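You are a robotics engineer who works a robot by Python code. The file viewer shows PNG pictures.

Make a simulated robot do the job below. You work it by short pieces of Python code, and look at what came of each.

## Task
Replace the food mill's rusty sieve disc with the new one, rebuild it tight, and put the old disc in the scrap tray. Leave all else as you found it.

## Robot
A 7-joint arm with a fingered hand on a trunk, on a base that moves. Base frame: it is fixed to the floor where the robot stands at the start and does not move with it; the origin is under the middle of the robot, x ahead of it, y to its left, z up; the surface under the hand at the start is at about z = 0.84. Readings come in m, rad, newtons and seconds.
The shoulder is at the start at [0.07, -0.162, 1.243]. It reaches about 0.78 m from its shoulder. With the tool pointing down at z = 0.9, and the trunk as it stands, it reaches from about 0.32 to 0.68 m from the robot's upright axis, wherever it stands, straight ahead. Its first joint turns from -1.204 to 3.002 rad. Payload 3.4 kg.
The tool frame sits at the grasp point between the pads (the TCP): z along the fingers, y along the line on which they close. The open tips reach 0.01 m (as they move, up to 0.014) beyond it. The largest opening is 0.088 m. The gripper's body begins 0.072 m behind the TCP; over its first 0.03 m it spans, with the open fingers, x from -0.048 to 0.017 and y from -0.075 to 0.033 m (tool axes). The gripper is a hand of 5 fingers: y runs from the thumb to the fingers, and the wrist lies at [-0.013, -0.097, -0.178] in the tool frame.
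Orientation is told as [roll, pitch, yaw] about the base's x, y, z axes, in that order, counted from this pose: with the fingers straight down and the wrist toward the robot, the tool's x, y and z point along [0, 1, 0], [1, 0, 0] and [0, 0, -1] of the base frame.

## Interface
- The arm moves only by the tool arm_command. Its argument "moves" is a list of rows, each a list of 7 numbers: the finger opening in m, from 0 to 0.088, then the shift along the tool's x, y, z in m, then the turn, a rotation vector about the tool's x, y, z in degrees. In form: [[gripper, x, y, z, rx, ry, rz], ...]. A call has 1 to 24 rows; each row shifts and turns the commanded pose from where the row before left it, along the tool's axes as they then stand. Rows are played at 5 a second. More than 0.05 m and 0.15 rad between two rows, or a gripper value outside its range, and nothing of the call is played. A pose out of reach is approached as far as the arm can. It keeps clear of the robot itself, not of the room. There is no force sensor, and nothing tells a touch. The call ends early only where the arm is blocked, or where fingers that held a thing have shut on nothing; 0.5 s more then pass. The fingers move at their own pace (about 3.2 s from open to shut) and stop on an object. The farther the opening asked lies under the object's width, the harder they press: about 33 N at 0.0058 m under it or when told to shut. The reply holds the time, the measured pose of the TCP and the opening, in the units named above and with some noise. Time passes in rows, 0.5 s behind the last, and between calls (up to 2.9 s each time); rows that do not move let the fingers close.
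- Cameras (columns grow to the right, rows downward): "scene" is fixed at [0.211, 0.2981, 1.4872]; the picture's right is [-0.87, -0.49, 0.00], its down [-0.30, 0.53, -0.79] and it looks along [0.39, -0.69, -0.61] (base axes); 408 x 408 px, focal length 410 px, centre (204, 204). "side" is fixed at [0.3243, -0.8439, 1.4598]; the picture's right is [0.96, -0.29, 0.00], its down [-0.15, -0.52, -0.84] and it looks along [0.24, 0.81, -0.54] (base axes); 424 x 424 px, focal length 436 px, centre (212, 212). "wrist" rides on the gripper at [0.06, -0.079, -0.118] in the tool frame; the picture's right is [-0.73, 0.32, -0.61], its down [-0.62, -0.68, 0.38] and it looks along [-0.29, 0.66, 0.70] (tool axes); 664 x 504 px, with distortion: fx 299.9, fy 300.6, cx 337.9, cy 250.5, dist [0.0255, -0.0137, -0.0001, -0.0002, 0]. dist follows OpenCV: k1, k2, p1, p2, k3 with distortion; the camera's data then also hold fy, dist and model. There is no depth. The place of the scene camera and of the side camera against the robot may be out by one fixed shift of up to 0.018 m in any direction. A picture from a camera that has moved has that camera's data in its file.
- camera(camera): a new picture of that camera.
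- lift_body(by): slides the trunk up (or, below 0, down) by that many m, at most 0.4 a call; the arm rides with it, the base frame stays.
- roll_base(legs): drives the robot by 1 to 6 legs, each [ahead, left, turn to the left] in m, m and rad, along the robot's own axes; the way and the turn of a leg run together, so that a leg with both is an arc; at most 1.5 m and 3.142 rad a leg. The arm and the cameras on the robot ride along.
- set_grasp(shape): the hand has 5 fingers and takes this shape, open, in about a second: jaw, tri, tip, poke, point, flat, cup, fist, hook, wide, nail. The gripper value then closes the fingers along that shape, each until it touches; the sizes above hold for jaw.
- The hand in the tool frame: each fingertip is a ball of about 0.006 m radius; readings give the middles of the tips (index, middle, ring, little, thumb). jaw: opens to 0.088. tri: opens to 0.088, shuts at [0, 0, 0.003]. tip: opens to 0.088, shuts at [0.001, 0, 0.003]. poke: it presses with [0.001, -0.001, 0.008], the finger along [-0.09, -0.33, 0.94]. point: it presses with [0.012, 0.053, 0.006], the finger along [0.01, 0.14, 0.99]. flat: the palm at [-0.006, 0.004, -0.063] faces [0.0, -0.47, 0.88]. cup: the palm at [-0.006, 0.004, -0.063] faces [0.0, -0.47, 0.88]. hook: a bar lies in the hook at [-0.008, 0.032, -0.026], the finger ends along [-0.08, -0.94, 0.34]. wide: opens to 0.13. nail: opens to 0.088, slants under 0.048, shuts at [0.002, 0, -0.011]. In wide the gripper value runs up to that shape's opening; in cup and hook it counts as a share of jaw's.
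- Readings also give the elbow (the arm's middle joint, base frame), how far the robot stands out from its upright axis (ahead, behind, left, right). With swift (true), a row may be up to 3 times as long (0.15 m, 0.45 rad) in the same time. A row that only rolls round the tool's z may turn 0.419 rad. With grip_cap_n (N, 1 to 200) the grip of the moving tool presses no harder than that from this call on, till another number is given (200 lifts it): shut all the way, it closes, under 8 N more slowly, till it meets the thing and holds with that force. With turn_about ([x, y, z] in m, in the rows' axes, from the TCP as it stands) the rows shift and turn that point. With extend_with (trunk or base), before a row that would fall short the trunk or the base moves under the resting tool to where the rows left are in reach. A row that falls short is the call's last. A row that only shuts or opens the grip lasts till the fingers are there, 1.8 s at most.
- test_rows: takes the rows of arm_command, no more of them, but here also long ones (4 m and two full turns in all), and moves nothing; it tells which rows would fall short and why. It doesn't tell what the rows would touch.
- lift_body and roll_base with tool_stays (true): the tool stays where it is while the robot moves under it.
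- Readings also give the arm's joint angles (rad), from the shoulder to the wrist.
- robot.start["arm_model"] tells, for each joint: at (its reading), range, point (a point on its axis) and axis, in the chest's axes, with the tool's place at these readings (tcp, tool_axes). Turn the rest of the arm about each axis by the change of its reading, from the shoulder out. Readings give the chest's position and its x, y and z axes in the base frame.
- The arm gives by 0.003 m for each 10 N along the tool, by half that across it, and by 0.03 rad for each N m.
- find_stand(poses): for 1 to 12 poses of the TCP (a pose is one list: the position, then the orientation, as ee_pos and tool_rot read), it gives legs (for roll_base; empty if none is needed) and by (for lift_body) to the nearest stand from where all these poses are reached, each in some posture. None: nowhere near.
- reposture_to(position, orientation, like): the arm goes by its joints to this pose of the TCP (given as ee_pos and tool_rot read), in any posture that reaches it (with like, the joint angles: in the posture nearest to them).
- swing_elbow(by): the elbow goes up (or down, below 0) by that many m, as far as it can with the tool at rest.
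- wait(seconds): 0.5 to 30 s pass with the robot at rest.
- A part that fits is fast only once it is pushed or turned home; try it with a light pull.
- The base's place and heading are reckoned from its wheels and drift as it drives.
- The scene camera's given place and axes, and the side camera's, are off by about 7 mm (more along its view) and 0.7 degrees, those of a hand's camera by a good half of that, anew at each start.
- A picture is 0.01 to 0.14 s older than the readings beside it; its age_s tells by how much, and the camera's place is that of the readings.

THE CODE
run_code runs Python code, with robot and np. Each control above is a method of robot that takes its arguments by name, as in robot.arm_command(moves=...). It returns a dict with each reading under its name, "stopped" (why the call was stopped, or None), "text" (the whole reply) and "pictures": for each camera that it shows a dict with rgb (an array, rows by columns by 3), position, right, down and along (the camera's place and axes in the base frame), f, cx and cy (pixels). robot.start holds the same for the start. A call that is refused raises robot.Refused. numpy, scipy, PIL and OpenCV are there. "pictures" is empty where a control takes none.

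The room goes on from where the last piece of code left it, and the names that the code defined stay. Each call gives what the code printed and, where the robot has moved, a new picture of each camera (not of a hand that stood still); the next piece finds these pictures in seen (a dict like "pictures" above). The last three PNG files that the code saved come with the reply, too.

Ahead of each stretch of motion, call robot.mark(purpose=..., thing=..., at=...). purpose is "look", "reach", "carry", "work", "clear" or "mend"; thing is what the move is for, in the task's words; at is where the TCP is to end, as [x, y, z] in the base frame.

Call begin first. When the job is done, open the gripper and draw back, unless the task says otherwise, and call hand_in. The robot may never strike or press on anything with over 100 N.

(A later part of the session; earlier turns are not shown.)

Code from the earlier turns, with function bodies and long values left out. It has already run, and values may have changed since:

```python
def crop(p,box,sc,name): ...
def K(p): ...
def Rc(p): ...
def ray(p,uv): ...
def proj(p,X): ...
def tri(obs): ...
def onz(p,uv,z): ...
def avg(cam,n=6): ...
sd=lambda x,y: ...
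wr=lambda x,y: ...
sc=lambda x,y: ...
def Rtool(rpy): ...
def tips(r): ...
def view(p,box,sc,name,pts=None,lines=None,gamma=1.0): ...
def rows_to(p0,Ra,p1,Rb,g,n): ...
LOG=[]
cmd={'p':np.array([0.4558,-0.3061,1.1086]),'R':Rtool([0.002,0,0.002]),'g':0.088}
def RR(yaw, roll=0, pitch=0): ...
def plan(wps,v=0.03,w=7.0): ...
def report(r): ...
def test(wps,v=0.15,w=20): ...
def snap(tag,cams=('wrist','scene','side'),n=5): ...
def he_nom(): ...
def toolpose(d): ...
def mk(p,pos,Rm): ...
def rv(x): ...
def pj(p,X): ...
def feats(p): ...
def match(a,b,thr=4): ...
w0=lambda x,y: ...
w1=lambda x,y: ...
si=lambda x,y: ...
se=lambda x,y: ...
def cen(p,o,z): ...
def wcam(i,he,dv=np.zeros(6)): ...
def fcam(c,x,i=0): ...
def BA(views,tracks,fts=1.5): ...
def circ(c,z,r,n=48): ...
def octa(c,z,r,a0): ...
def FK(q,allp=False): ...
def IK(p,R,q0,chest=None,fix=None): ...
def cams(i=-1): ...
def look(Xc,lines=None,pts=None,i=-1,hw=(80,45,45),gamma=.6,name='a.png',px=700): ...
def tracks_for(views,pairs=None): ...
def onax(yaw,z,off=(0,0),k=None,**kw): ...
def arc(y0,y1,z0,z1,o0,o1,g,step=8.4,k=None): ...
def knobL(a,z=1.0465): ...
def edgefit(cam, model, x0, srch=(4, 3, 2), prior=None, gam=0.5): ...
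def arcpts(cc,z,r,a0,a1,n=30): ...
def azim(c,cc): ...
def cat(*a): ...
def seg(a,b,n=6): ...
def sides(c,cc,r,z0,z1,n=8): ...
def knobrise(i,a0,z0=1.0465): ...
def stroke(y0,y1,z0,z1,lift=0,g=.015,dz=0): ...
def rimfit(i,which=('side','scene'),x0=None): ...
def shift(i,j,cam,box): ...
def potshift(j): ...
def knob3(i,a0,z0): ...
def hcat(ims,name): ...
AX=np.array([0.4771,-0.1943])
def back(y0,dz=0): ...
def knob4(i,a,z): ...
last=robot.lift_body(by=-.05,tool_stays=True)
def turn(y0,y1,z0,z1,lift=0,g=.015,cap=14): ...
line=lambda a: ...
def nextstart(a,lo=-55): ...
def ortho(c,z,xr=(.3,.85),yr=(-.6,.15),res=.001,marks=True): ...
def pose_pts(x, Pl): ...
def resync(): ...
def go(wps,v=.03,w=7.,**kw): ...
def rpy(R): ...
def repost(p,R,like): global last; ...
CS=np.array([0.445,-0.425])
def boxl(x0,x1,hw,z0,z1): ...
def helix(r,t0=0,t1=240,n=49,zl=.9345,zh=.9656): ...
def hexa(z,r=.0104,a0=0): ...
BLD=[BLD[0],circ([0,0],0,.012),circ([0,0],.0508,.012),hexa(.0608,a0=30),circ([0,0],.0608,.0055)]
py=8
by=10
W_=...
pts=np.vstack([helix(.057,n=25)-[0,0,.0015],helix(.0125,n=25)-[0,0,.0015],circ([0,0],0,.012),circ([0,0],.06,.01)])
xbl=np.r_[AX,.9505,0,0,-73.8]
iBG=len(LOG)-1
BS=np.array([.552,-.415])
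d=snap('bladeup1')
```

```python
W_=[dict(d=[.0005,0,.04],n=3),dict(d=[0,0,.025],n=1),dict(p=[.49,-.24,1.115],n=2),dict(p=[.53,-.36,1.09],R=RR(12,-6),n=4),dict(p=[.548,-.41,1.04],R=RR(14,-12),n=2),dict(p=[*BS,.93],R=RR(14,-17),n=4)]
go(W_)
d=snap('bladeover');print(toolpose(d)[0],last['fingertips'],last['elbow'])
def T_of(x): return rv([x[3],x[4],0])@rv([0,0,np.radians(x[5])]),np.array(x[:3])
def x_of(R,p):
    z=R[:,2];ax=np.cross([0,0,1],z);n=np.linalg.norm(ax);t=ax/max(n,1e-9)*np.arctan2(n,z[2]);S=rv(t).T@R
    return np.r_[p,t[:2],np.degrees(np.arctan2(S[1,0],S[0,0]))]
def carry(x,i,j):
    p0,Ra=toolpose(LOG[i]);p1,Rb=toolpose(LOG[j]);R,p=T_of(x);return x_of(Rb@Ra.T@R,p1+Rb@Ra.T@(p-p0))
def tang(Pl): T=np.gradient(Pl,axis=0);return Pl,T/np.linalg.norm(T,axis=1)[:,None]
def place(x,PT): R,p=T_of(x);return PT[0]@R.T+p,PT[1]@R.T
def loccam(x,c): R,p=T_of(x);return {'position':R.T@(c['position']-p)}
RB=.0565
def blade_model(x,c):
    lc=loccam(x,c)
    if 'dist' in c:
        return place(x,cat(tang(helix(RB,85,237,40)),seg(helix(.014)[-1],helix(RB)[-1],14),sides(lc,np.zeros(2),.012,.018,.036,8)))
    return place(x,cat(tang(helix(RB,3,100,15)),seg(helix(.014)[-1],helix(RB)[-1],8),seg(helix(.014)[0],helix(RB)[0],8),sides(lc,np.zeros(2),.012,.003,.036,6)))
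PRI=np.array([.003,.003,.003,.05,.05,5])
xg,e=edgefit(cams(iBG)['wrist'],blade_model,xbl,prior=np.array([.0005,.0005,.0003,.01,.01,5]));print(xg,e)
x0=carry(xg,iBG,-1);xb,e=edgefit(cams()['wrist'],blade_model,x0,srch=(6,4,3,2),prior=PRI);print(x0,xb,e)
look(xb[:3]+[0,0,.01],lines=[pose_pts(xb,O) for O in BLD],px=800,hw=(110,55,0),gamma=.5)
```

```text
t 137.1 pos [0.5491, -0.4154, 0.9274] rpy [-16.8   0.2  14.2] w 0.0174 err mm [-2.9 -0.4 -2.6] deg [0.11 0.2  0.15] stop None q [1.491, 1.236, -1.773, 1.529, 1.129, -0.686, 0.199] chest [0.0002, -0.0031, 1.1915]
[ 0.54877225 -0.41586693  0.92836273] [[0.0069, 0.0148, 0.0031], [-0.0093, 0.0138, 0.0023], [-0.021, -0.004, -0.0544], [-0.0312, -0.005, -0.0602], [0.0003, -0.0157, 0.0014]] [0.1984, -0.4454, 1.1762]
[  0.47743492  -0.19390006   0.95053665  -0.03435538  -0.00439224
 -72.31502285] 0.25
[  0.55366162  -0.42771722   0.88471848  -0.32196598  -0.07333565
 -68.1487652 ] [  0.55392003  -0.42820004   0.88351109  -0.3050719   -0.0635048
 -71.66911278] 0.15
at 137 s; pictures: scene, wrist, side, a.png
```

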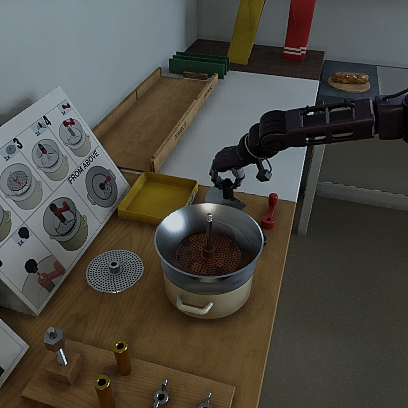

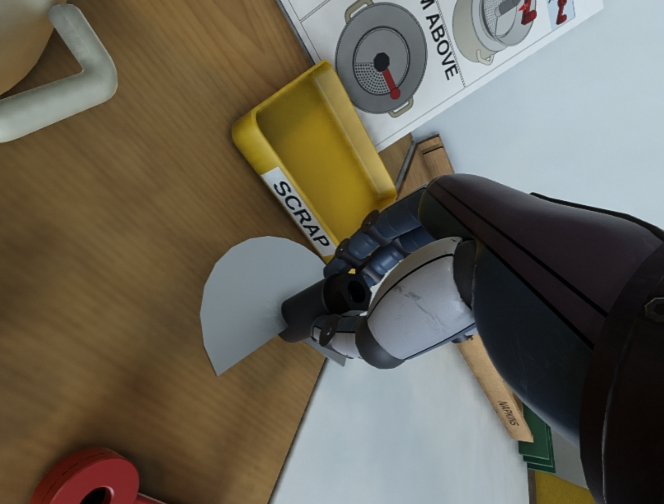

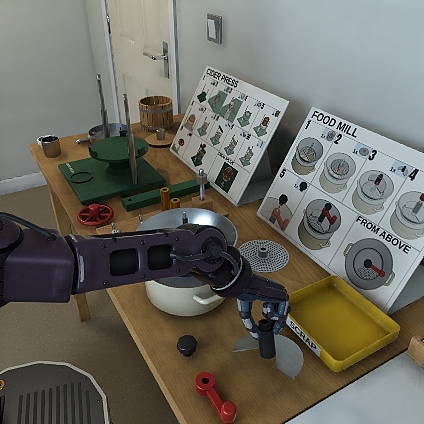

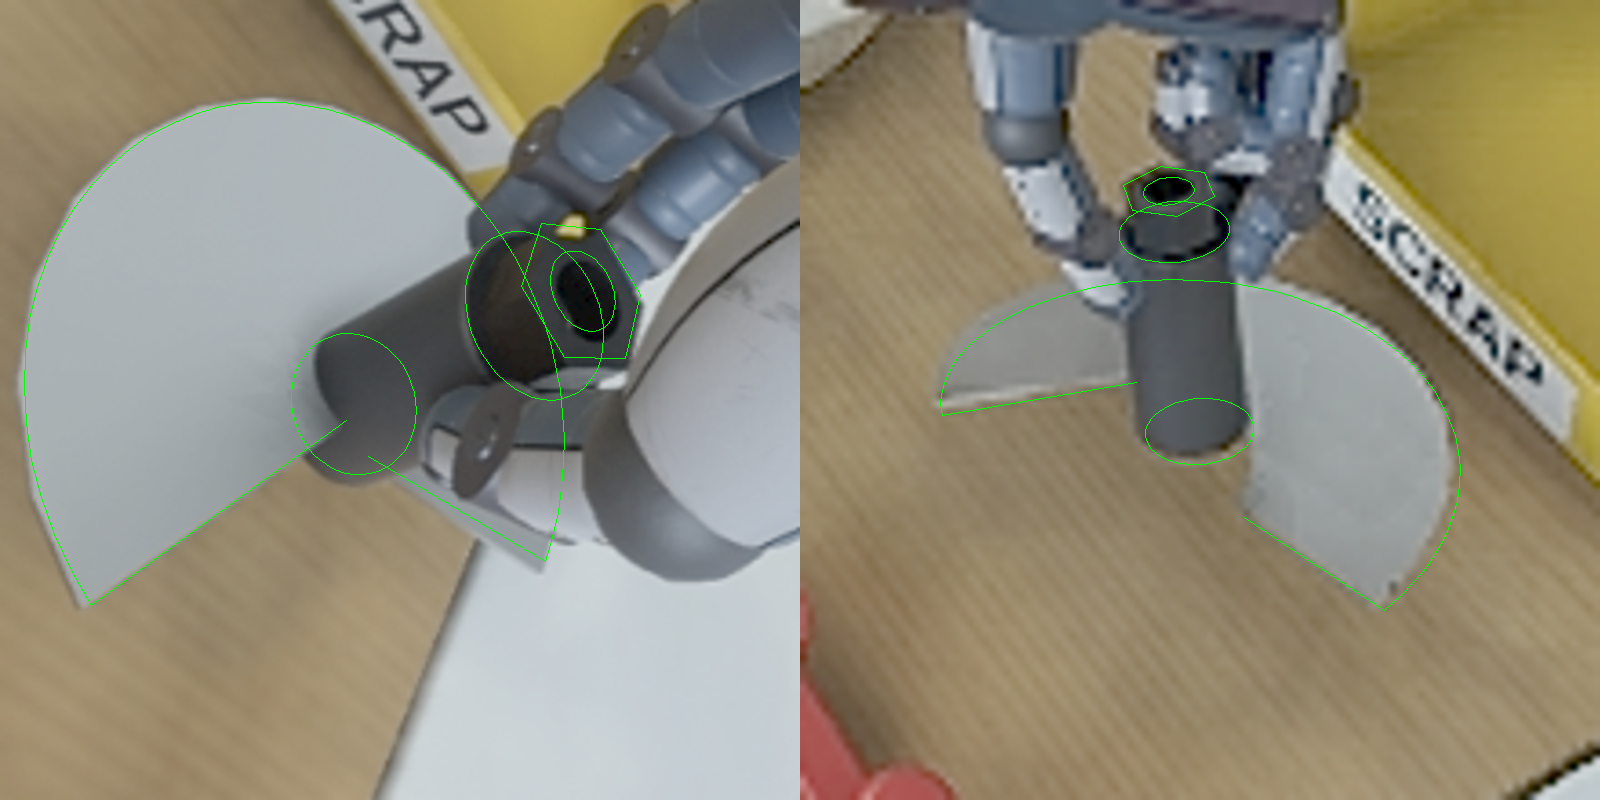

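```python
zz=pose_pts(xb,pts)[:,2];print(zz[:25].round(4),zz[25:28].round(4))
dz=.8422-zz.min();print(dz)
go([dict(d=[0,0,dz+.007],n=1),dict(d=[0,0,-.0085],n=3)])
d=snap('bladedown');print(toolpose(d)[0],last['fingertips'])
x0=carry(xb,-2,-1);xb2,e=edgefit(cams()['wrist'],blade_model,x0,srch=(6,4,3,2),prior=PRI);print(x0,xb2,e,pose_pts(xb2,pts)[:,2].min())
look(xb2[:3]+[0,0,.01],px=800,hw=(110,55,0),gamma=.5)
```

```text
[0.8842 0.8848 0.885  0.8846 0.8838 0.8826 0.8812 0.8795 0.8778 0.876
 0.8742 0.8726 0.8712 0.8702 0.8695 0.8693 0.8696 0.8704 0.8717 0.8735
 0.8759 0.8787 0.882  0.8856 0.8895] [0.8707 0.8718 0.8727]
-0.027120187777624927
t 138.2 pos [0.5509, -0.4149, 0.9005] rpy [-16.7   0.2  14.2] w 0.0174 err mm [-1.1  0.1 -0.9] deg [0.26 0.3  0.15] stop None q [1.426, 1.204, -1.78, 1.48, 1.093, -0.618, 0.23] chest [0.0004, -0.0031, 1.1915]
[ 0.55150866 -0.41612972  0.90110562] [[0.0069, 0.0148, 0.0031], [-0.0087, 0.0139, 0.0027], [-0.021, -0.004, -0.0544], [-0.0312, -0.005, -0.0602], [0.0003, -0.0157, 0.0014]]
[  0.5565612   -0.42837067   0.85621791  -0.30296021  -0.06139746
 -71.71117245] [  0.55627411  -0.42825303   0.85641062  -0.30278012  -0.05883169
 -71.5270952 ] 0.19 0.8422727202415696
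at 138 s; pictures: scene, wrist, side, a.png
```

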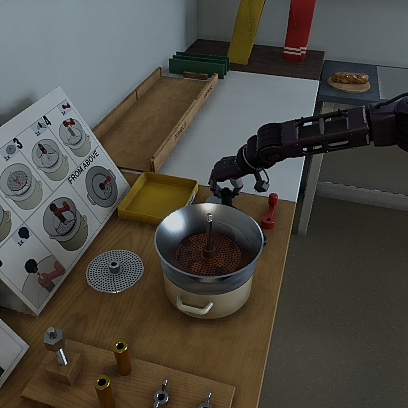

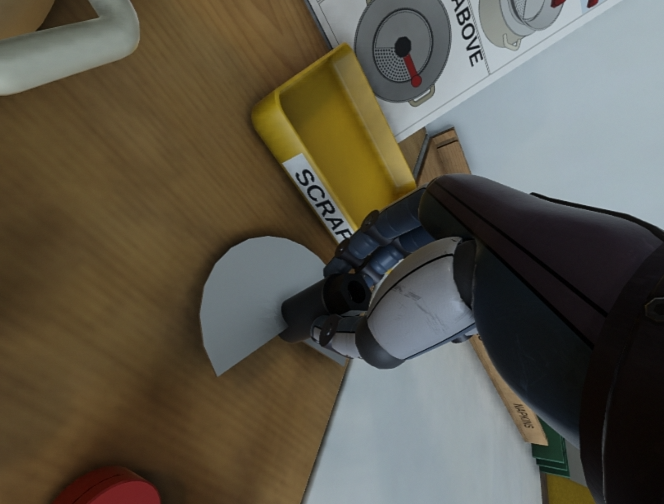

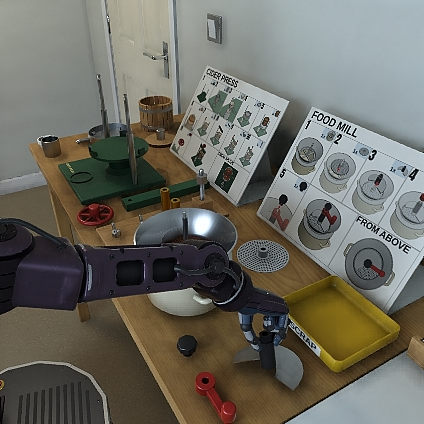

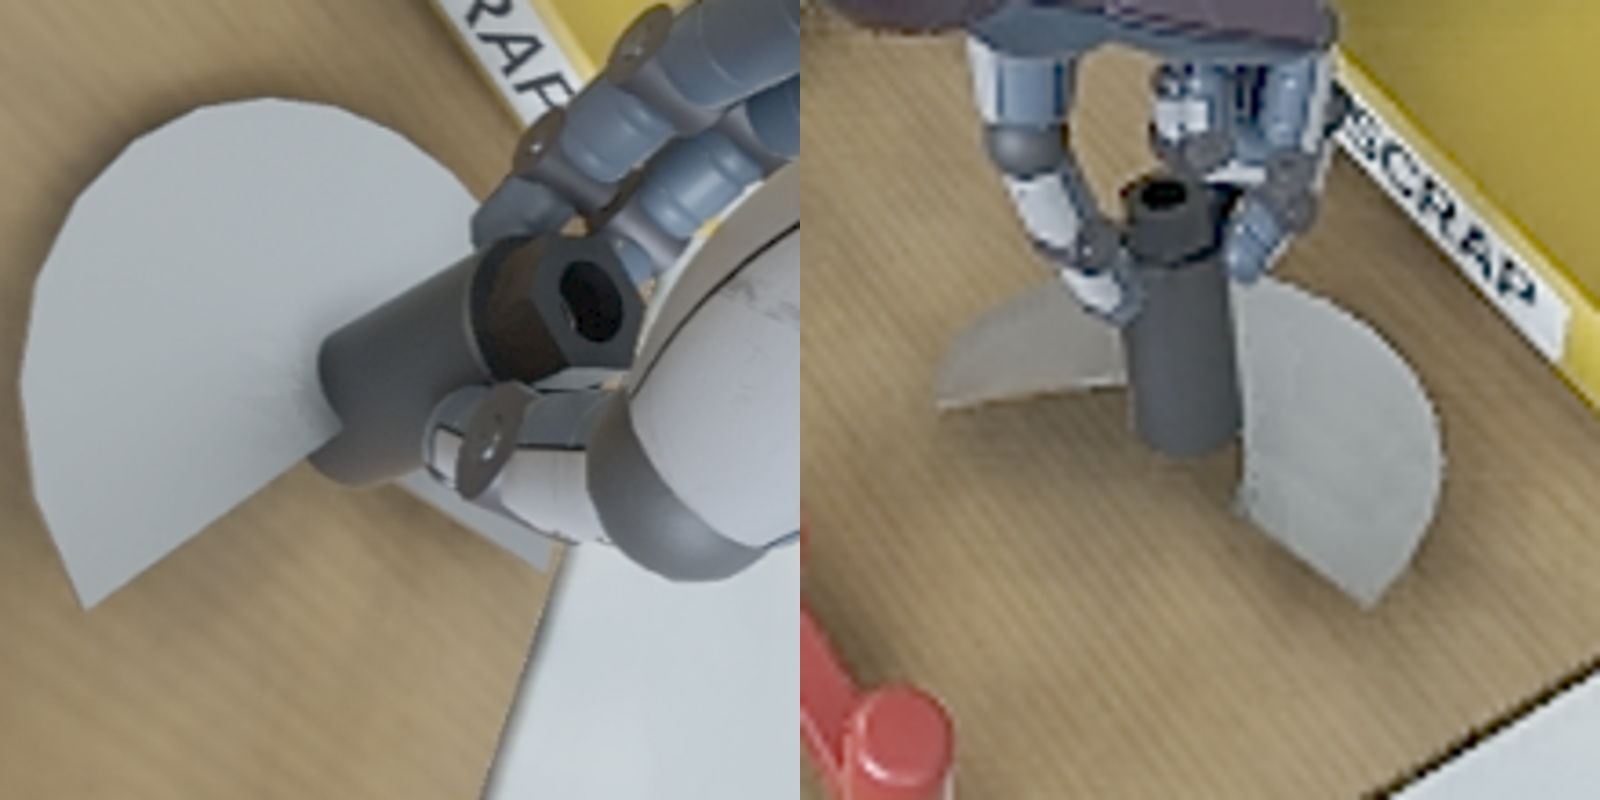

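```python
go([dict(d=[0,0,-.0015],n=2)])
robot.mark(purpose='clear',thing="food mill's blade",at=[*BS,.95])
go([dict(g=.024,n=1),dict(g=.03,n=1),dict(g=.04,n=1),dict(n=1)])
d=snap('bladeleft');iB=len(LOG)-1
xb3,e=edgefit(cams()['wrist'],blade_model,xb2,srch=(10,6,4,3,2),prior=PRI*3);print(xb3,e,pose_pts(xb3,pts)[:,2].min())
look(xb2[:3]+[0,0,.01],px=800,hw=(110,55,0),gamma=.5,lines=[pose_pts(xb3,O) for O in BLD])
```

```text
t 138.7 pos [0.5508, -0.4136, 0.9009] rpy [-16.7   0.2  14.2] w 0.0169 err mm [-1.2  1.4  1. ] deg [0.26 0.3  0.15] stop None q [1.422, 1.204, -1.78, 1.482, 1.087, -0.616, 0.236] chest [0.0004, -0.0031, 1.1915]
t 140.5 pos [0.5507, -0.4135, 0.9013] rpy [-16.8   0.2  14.1] w 0.039 err mm [-1.3  1.5  1.4] deg [0.15 0.27 0.09] stop None q [1.424, 1.204, -1.78, 1.482, 1.087, -0.616, 0.236] chest [0.0002, -0.003, 1.1915]
[  0.54808012  -0.42535902   0.8545317   -0.31213393  -0.12566928
 -66.65925396] 0.2 0.8397459924807584
at 141 s; pictures: scene, wrist, side, a.png
```

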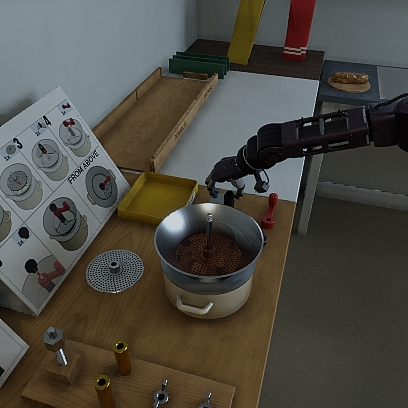

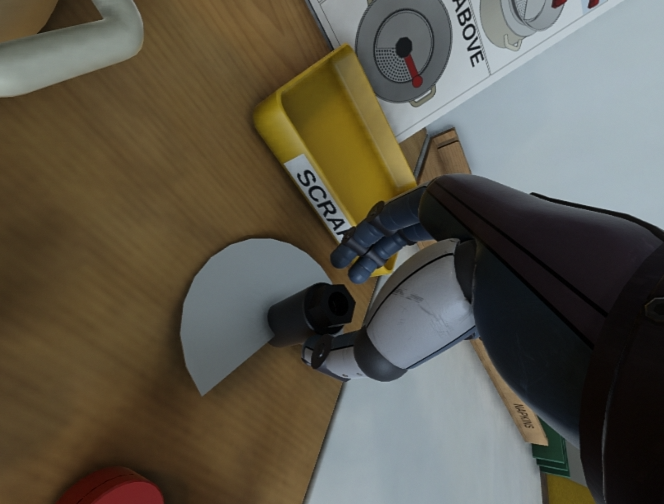

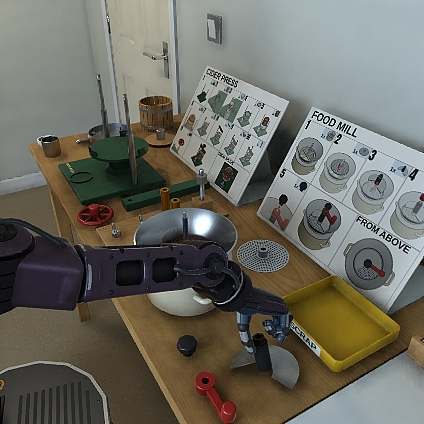

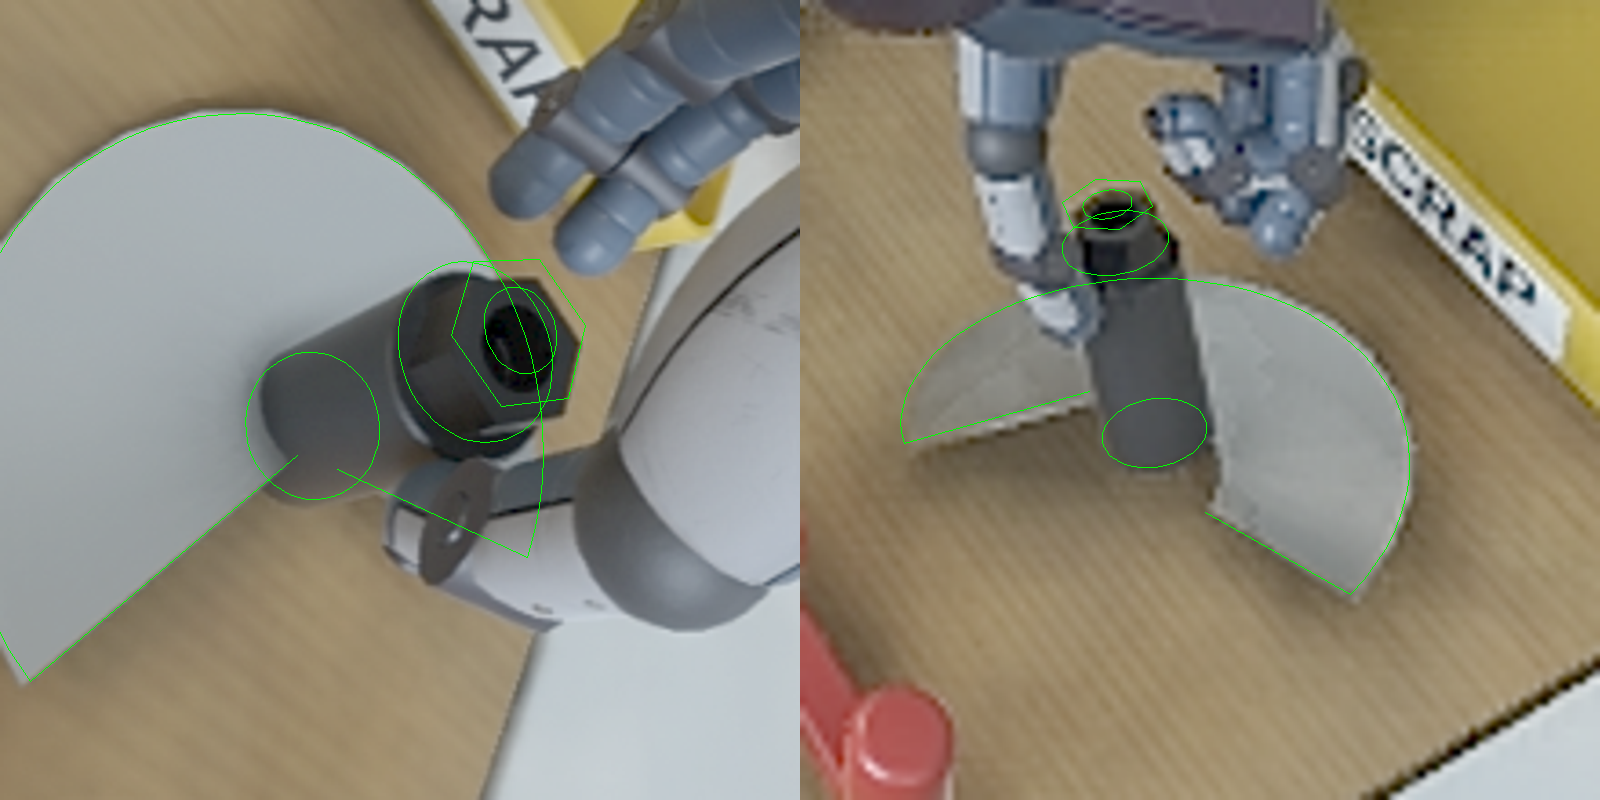

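```python
go([dict(g=.05,n=1),dict(d=list(cmd['R']@[0,-.006,0]),g=.06,n=4),dict(n=2)])
d=snap('bladeleft2');iB=len(LOG)-1
c=cams();xb4,e=edgefit([c['wrist'],c['side']],blade_model,xb3,srch=(8,6,4,3,2),prior=PRI*3);print(xb4,e,pose_pts(xb4,pts)[:,2].min())
look(xb2[:3]+[0,0,.01],px=800,hw=(130,55,0),gamma=.5,lines=[pose_pts(xb4,O) for O in BLD],pts=tips(last))
```

```text
t 142.3 pos [0.5448, -0.4155, 0.9007] rpy [-16.8   0.2  14.1] w 0.0599 err mm [-1.4  1.   0.8] deg [0.15 0.27 0.09] stop None q [1.419, 1.223, -1.778, 1.506, 1.072, -0.616, 0.248] chest [0.0002, -0.003, 1.1915]
[  0.54979149  -0.42570897   0.85278434  -0.28359811  -0.14120529
 -66.18684041] 0.2 0.839469567313776
at 142 s; pictures: scene, wrist, side, a.png
```

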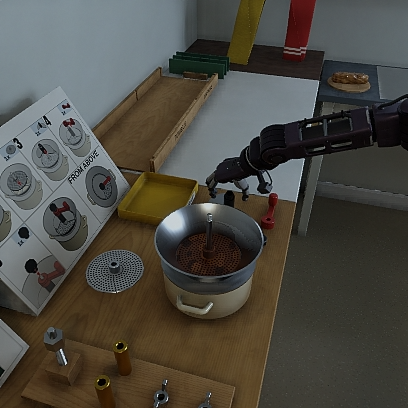

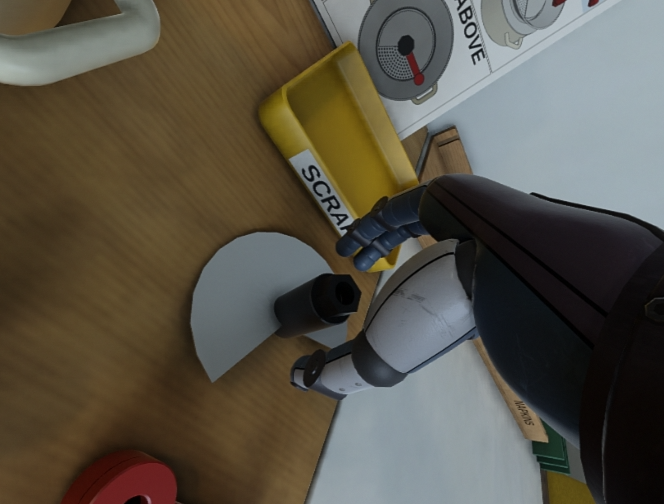

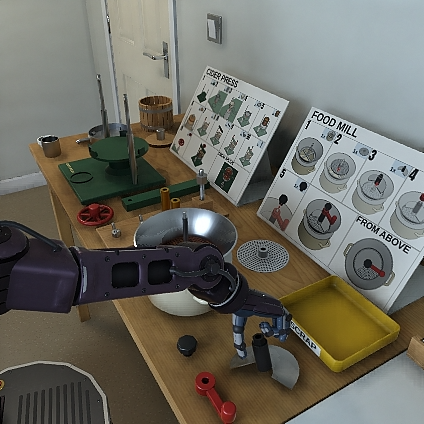

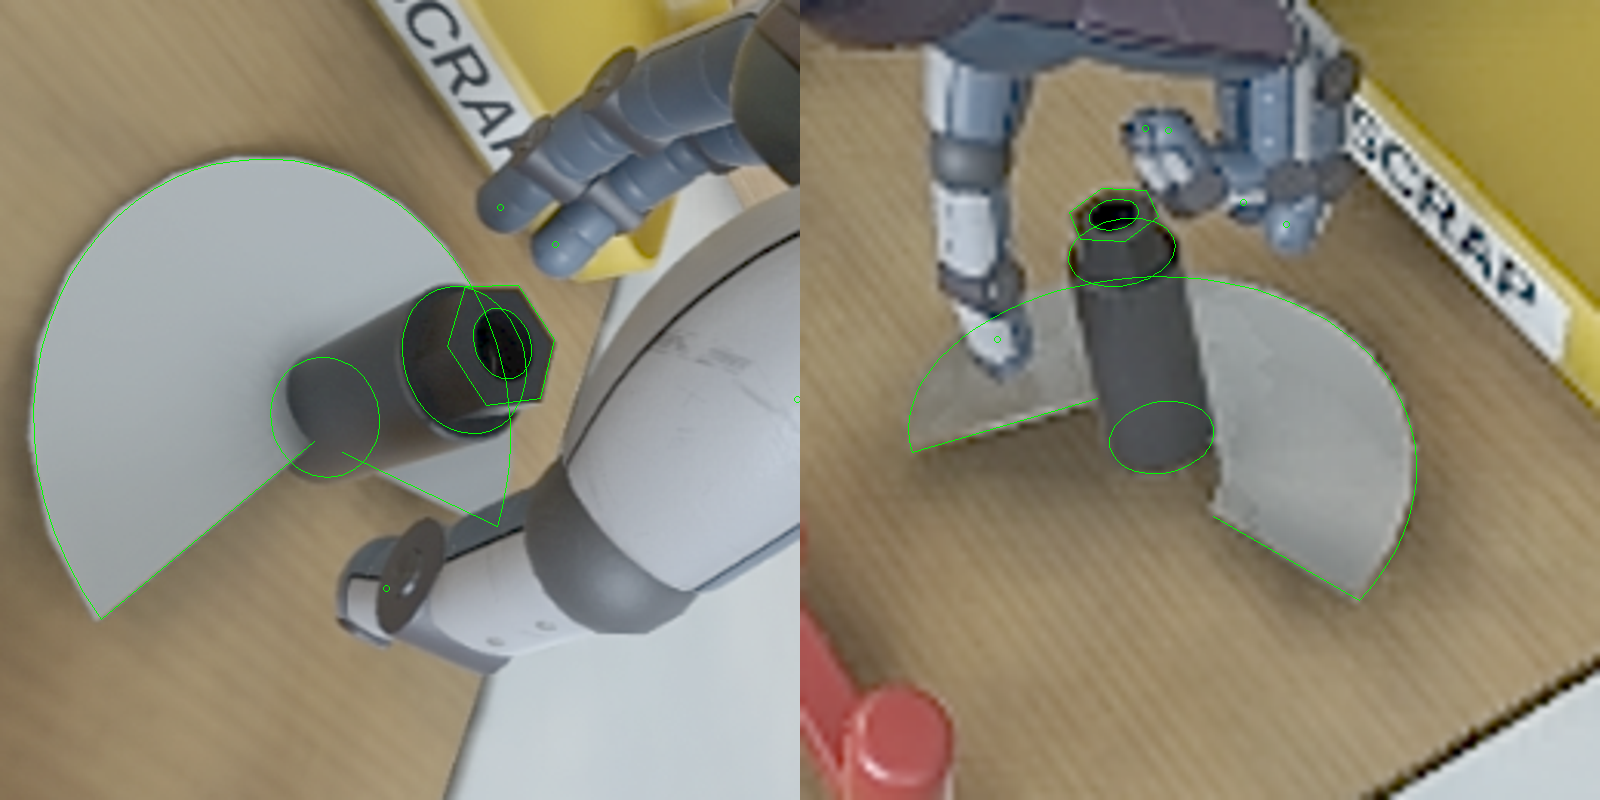

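```python
def rect(x,z,hx,hy):
    R=rv([0,0,np.radians(x[2])]);return np.array([[-hx,-hy,0],[hx,-hy,0],[hx,hy,0],[-hx,hy,0],[-hx,-hy,0]])@R.T+[x[0],x[1],z]
TR=np.array([.718,-.360,13.])
LL=[rect(TR,.87,.076,.091),rect(TR,.842,.076,.091)]
hcat([view(cams(1)['side'],(270,270,410,380),5,None,lines=LL,gamma=.7),view(cams(0)['scene'],(110,160,210,235),6,None,lines=LL,gamma=.7),view(cams(26)['wrist'],(215,100,365,230),4,None,lines=LL,gamma=.7)],'a.png')
for yw,yt in((-30,-55),(-20,-45)):
  for tp_ in([.705,-.345,.86],[.715,-.355,.86]):
    test([dict(d=[-.005,.015,.05],n=1),dict(p=[.52,-.34,1.03],R=RR(0,0),n=2),dict(p=[.48,-.23,1.03],R=RR(yw,25),n=3),dict(p=[*AX,.946],n=2),dict(p=[*AX,1.065],n=2),dict(p=[.64,-.30,1.03],R=RR(yt,25),n=4),dict(p=tp_,n=4)])
```

```text
every row is in reach
every row is in reach
every row is in reach
every row is in reach
at 142 s; pictures: scene, wrist, side, a.png
```

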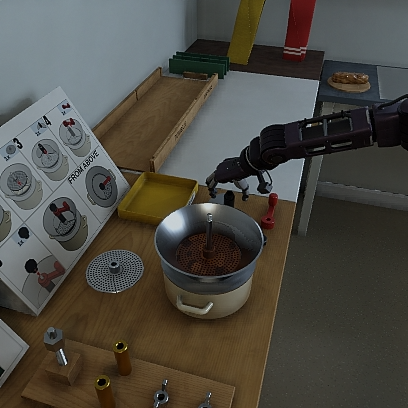

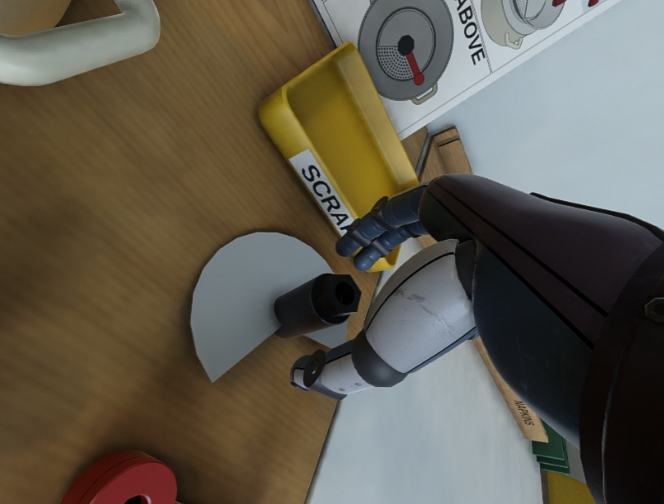

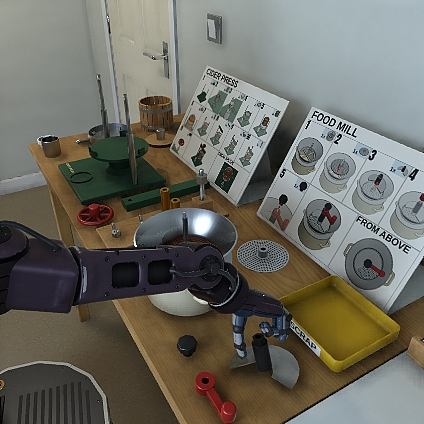

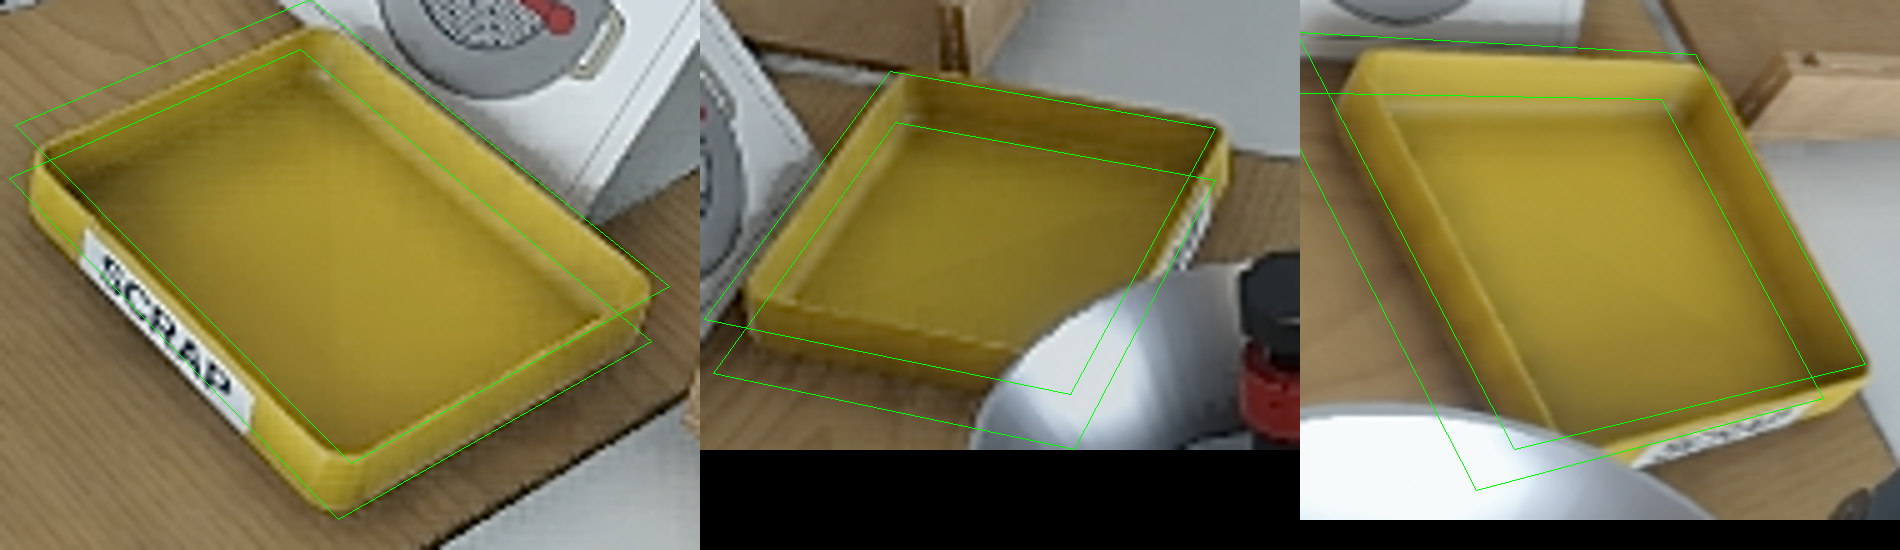

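```python
def traym(x,c):
    r=rect(x,x[3],x[4],x[5]);return cat(*[seg(r[k],r[k+1],14) for k in range(4)])
cs=[cams(1)['side'],cams(0)['scene'],cams(26)['wrist']]
xt,e=edgefit(cs,traym,[.717,-.369,12,.869,.075,.083],srch=(2.5,2,1.5));print(xt,e)
LL=[rect(xt,xt[3],xt[4],xt[5]),circ(xt,.845,.06)]
hcat([view(cs[0],(270,270,410,380),5,None,lines=LL,gamma=.7),view(cs[1],(110,160,210,235),6,None,lines=LL,gamma=.7),view(cs[2],(215,100,365,230),4,None,lines=LL,gamma=.7)],'b.png')
DY=-22;DR=27
RD=RR(DY,DR);gc=np.array([0,0.0005,0.003])   # grip centre in tool
def dpose(xy,z,R=None,**kw):
    R=RD if R is None else R
    return dict(p=np.array([xy[0],xy[1],z])-R@gc,R=R,**kw)
robot.mark(purpose='reach',thing="rusty sieve disc",at=[float(a) for a in dpose(AX,.9435)['p']])
go([dict(d=[-.004,.012,.045],n=2),dict(p=[.53,-.38,1.0],R=RR(8,-8),n=2,g=.05),dict(p=[.505,-.31,1.035],R=RR(-6,8),n=3,g=.04),dict(p=[.475,-.225,1.02],R=RR(DY,DR-3),n=3),dpose(AX+[-.002,-.005],.972,n=2)])
d=snap('overdisc');print(toolpose(d)[0],cmd['p'],last['elbow'])
look([*AX,.99],pts=tips(last),lines=[circ(AX,1.030,.004),circ(AX,.9505,.0105),circ(AX,.9325,.0105),circ(AX,.9325,.06)],px=650,hw=(130,50,50),gamma=.5)
```

```text
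[ 0.71314094 -0.36786875 13.3018493   0.87279981  0.0759132   0.08384697] 0.13
t 145.7 pos [0.4753, -0.2005, 0.9748] rpy [ 27.   -0.1 -22. ] w 0.0394 err mm [ 1.2 -0.1  0.1] deg [-0.03 -0.05 -0.  ] stop None q [1.398, 1.269, -1.632, 2.251, 0.698, -0.97, 1.806] chest [0.0014, -0.0017, 1.1936]
[ 0.47519555 -0.20052338  0.9747434 ] [ 0.4741262  -0.20037549  0.97467302] [0.1877, -0.4501, 1.1714]
at 146 s; pictures: scene, wrist, side, b.png, a.png
```

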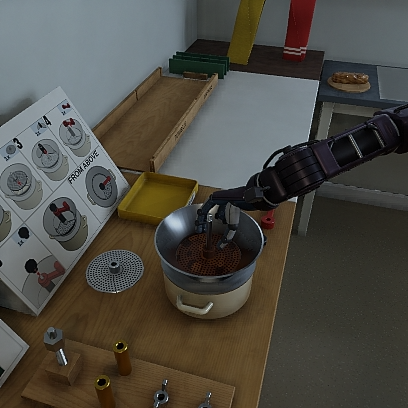

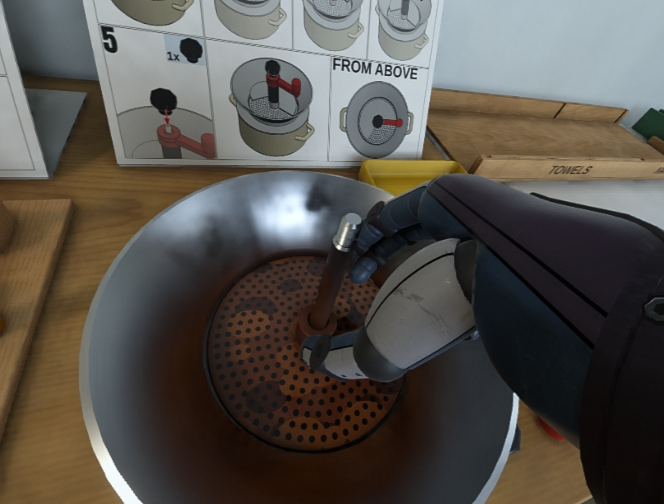

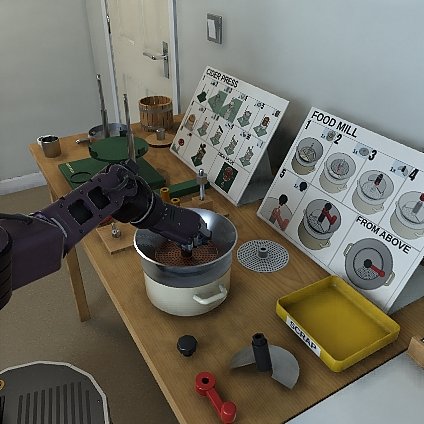

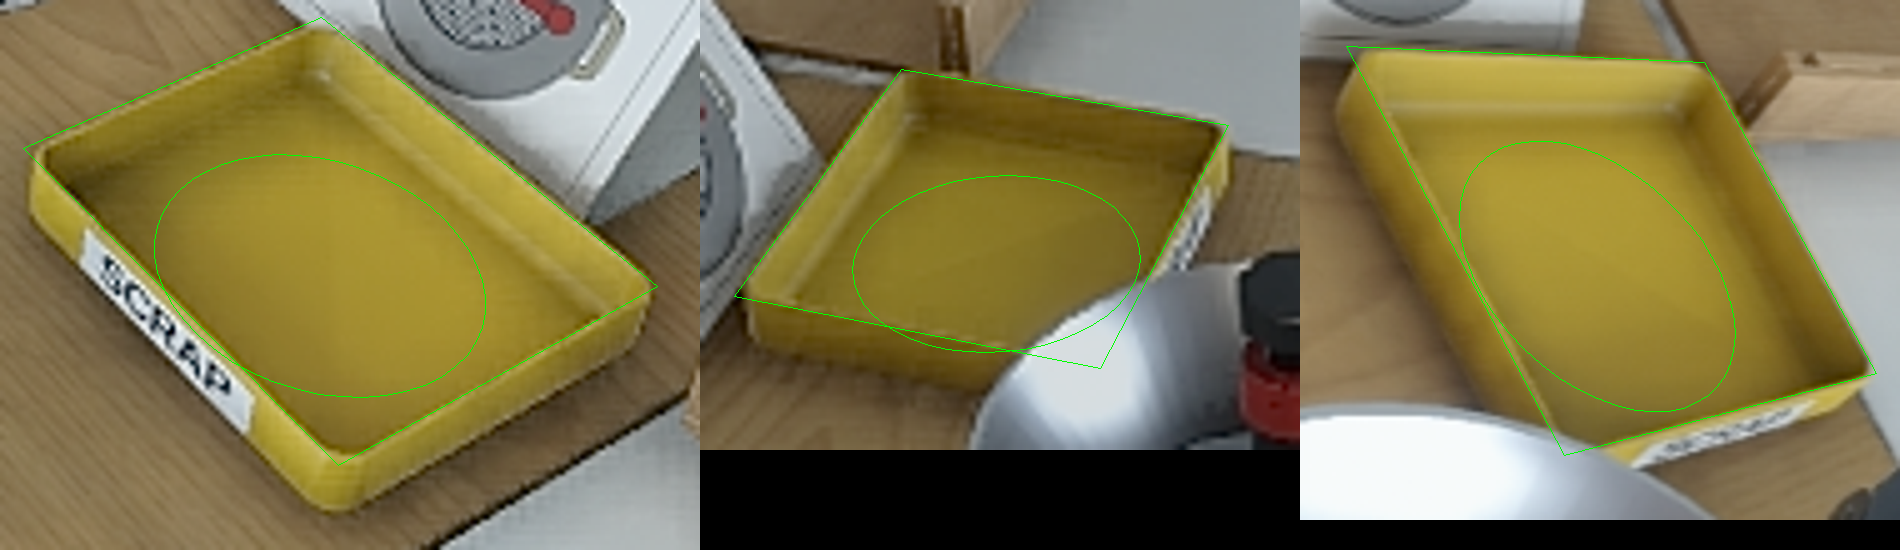

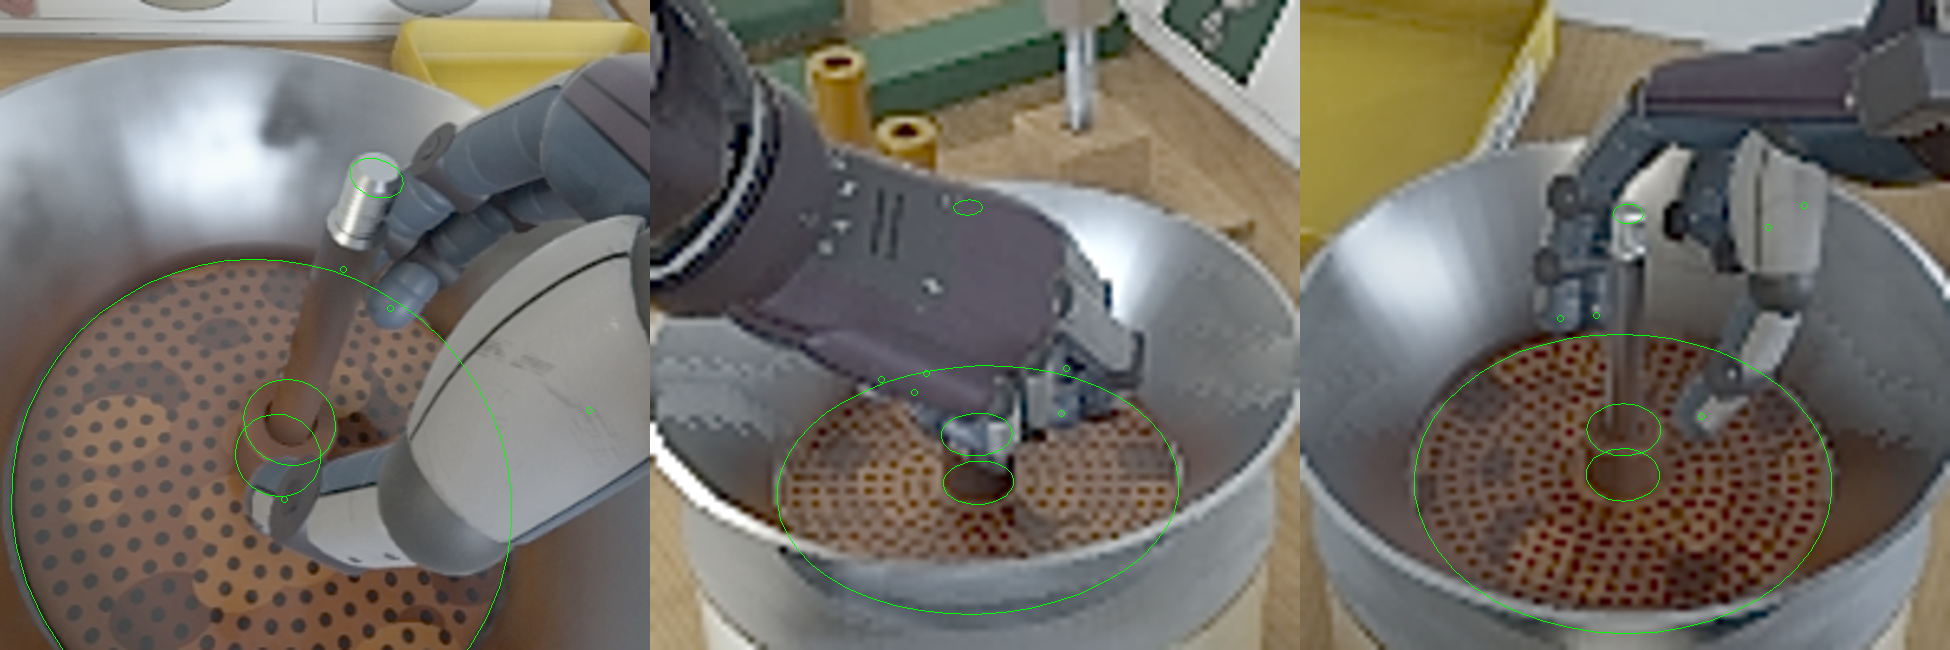

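```python
iOD=len(LOG)-1
e=toolpose(LOG[-1])[0]-cmd['p']
go([dpose(AX-e[:2]*.7,.952,n=2,g=.036),dpose(AX-e[:2]*.7,.9435,n=2,g=.032)])
d=snap('atdisc');print(toolpose(d)[0],tips(last).round(4))
look([*AX,.95],pts=tips(last),lines=[circ(AX,1.030,.004),circ(AX,.9505,.0105),circ(AX,.9325,.06)],px=650,hw=(90,50,50),gamma=.45)
```

```text
t 146.9 pos [0.4765, -0.1944, 0.9459] rpy [ 27.   -0.1 -22. ] w 0.033 err mm [ 1.1  0.9 -0.3] deg [-0.03 -0.05 -0.  ] stop None q [1.358, 1.23, -1.698, 2.224, 0.578, -0.934, 1.89] chest [0.0015, -0.0017, 1.1941]
[ 0.47598821 -0.1938708   0.94652647] [[ 0.4995 -0.1958  0.9465]
 [ 0.4941 -0.2071  0.9389]
 [ 0.4558 -0.2287  0.9762]
 [ 0.4501 -0.2396  0.9788]
 [ 0.4563 -0.1851  0.944 ]]
at 147 s; pictures: scene, wrist, side, a.png
```

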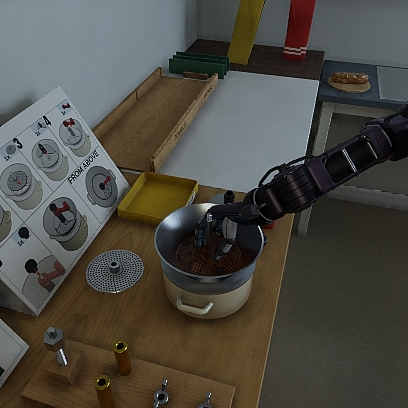

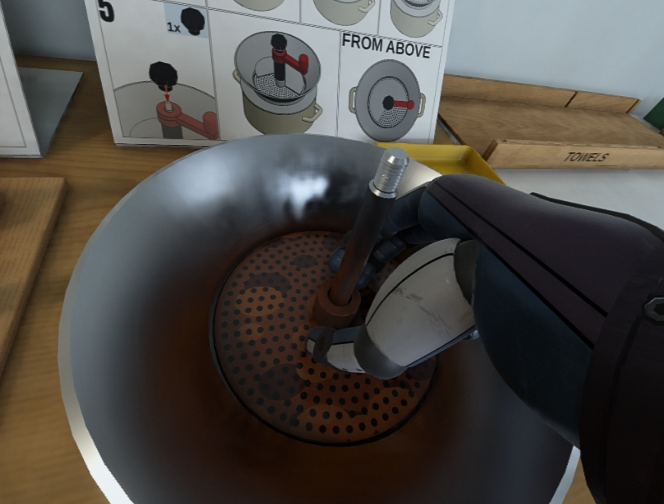

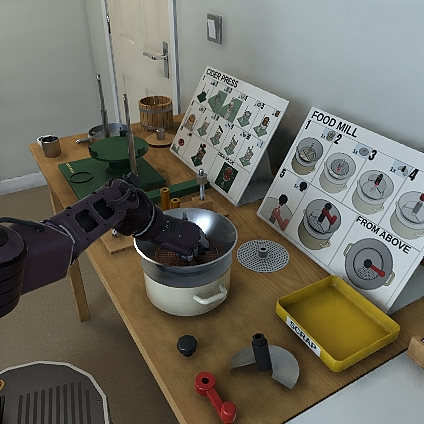

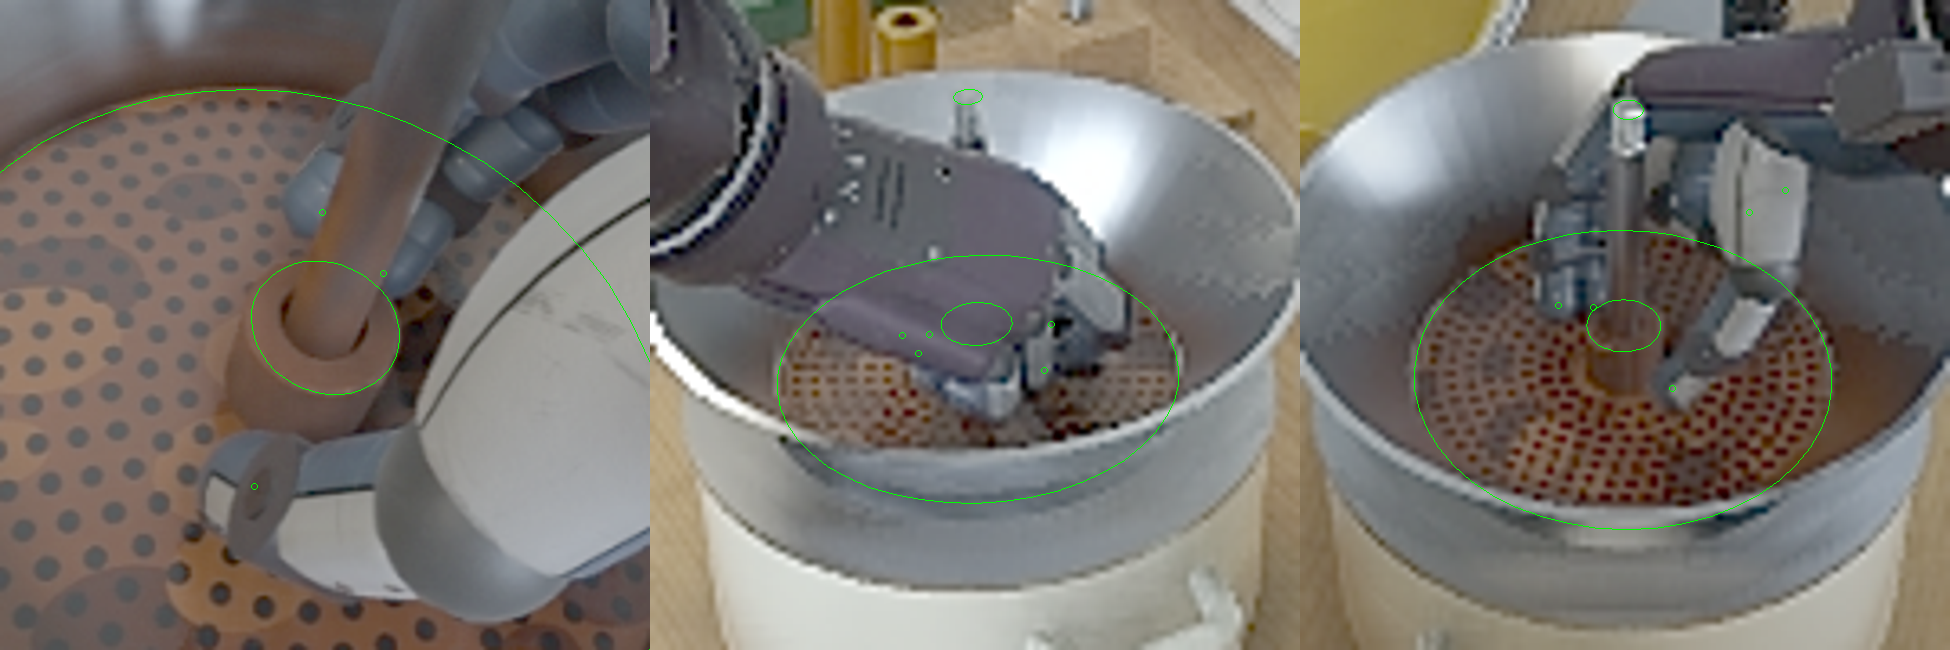

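```python
iAD=len(LOG)-1
go([dict(d=[0,-.0005,.0007],g=.026,n=1),dict(g=.004,n=1),dict(n=1)],grip_cap_n=10)
d=snap('gripdisc');print(toolpose(d)[0],last['fingertips']);iDG=len(LOG)-1
robot.mark(purpose='carry',thing="rusty sieve disc",at=[.712,-.367,.86])
go([dict(d=[0,0,.008],n=2),dict(d=[0,0,.032],n=3)])
d=snap('discup');print(toolpose(d)[0],last['fingertips'])
look([*AX,.98],pts=tips(last),px=650,hw=(130,50,50),gamma=.45)
```

```text
t 149.7 pos [0.4748, -0.1946, 0.9471] rpy [ 27.   -0.1 -22.1] w 0.0148 err mm [-0.6  1.2  0.2] deg [-0.06 -0.1  -0.06] stop None q [1.358, 1.234, -1.696, 2.227, 0.581, -0.935, 1.888] chest [0.0015, -0.0018, 1.1941]
[ 0.47471485 -0.19549732  0.94733595] [[0.0086, 0.013, 0.0029], [-0.0085, 0.0128, 0.0028], [-0.0207, -0.0048, -0.0543], [-0.0312, -0.0048, -0.059], [0.0004, -0.0141, 0.0017]]
t 151.1 pos [0.4745, -0.1947, 0.9863] rpy [ 27.   0. -22.] w 0.014 err mm [-0.9  1.1 -0.6] deg [ 0.04 -0.02 -0.  ] stop None q [1.443, 1.262, -1.642, 2.271, 0.728, -1.002, 1.81] chest [0.0019, -0.0021, 1.1941]
[ 0.47429365 -0.19550142  0.98662582] [[0.0076, 0.0124, 0.0036], [-0.0085, 0.0128, 0.0028], [-0.0214, -0.0042, -0.0546], [-0.0312, -0.0048, -0.059], [0.0004, -0.0141, 0.0017]]
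at 151 s; pictures: scene, wrist, side, a.png
```

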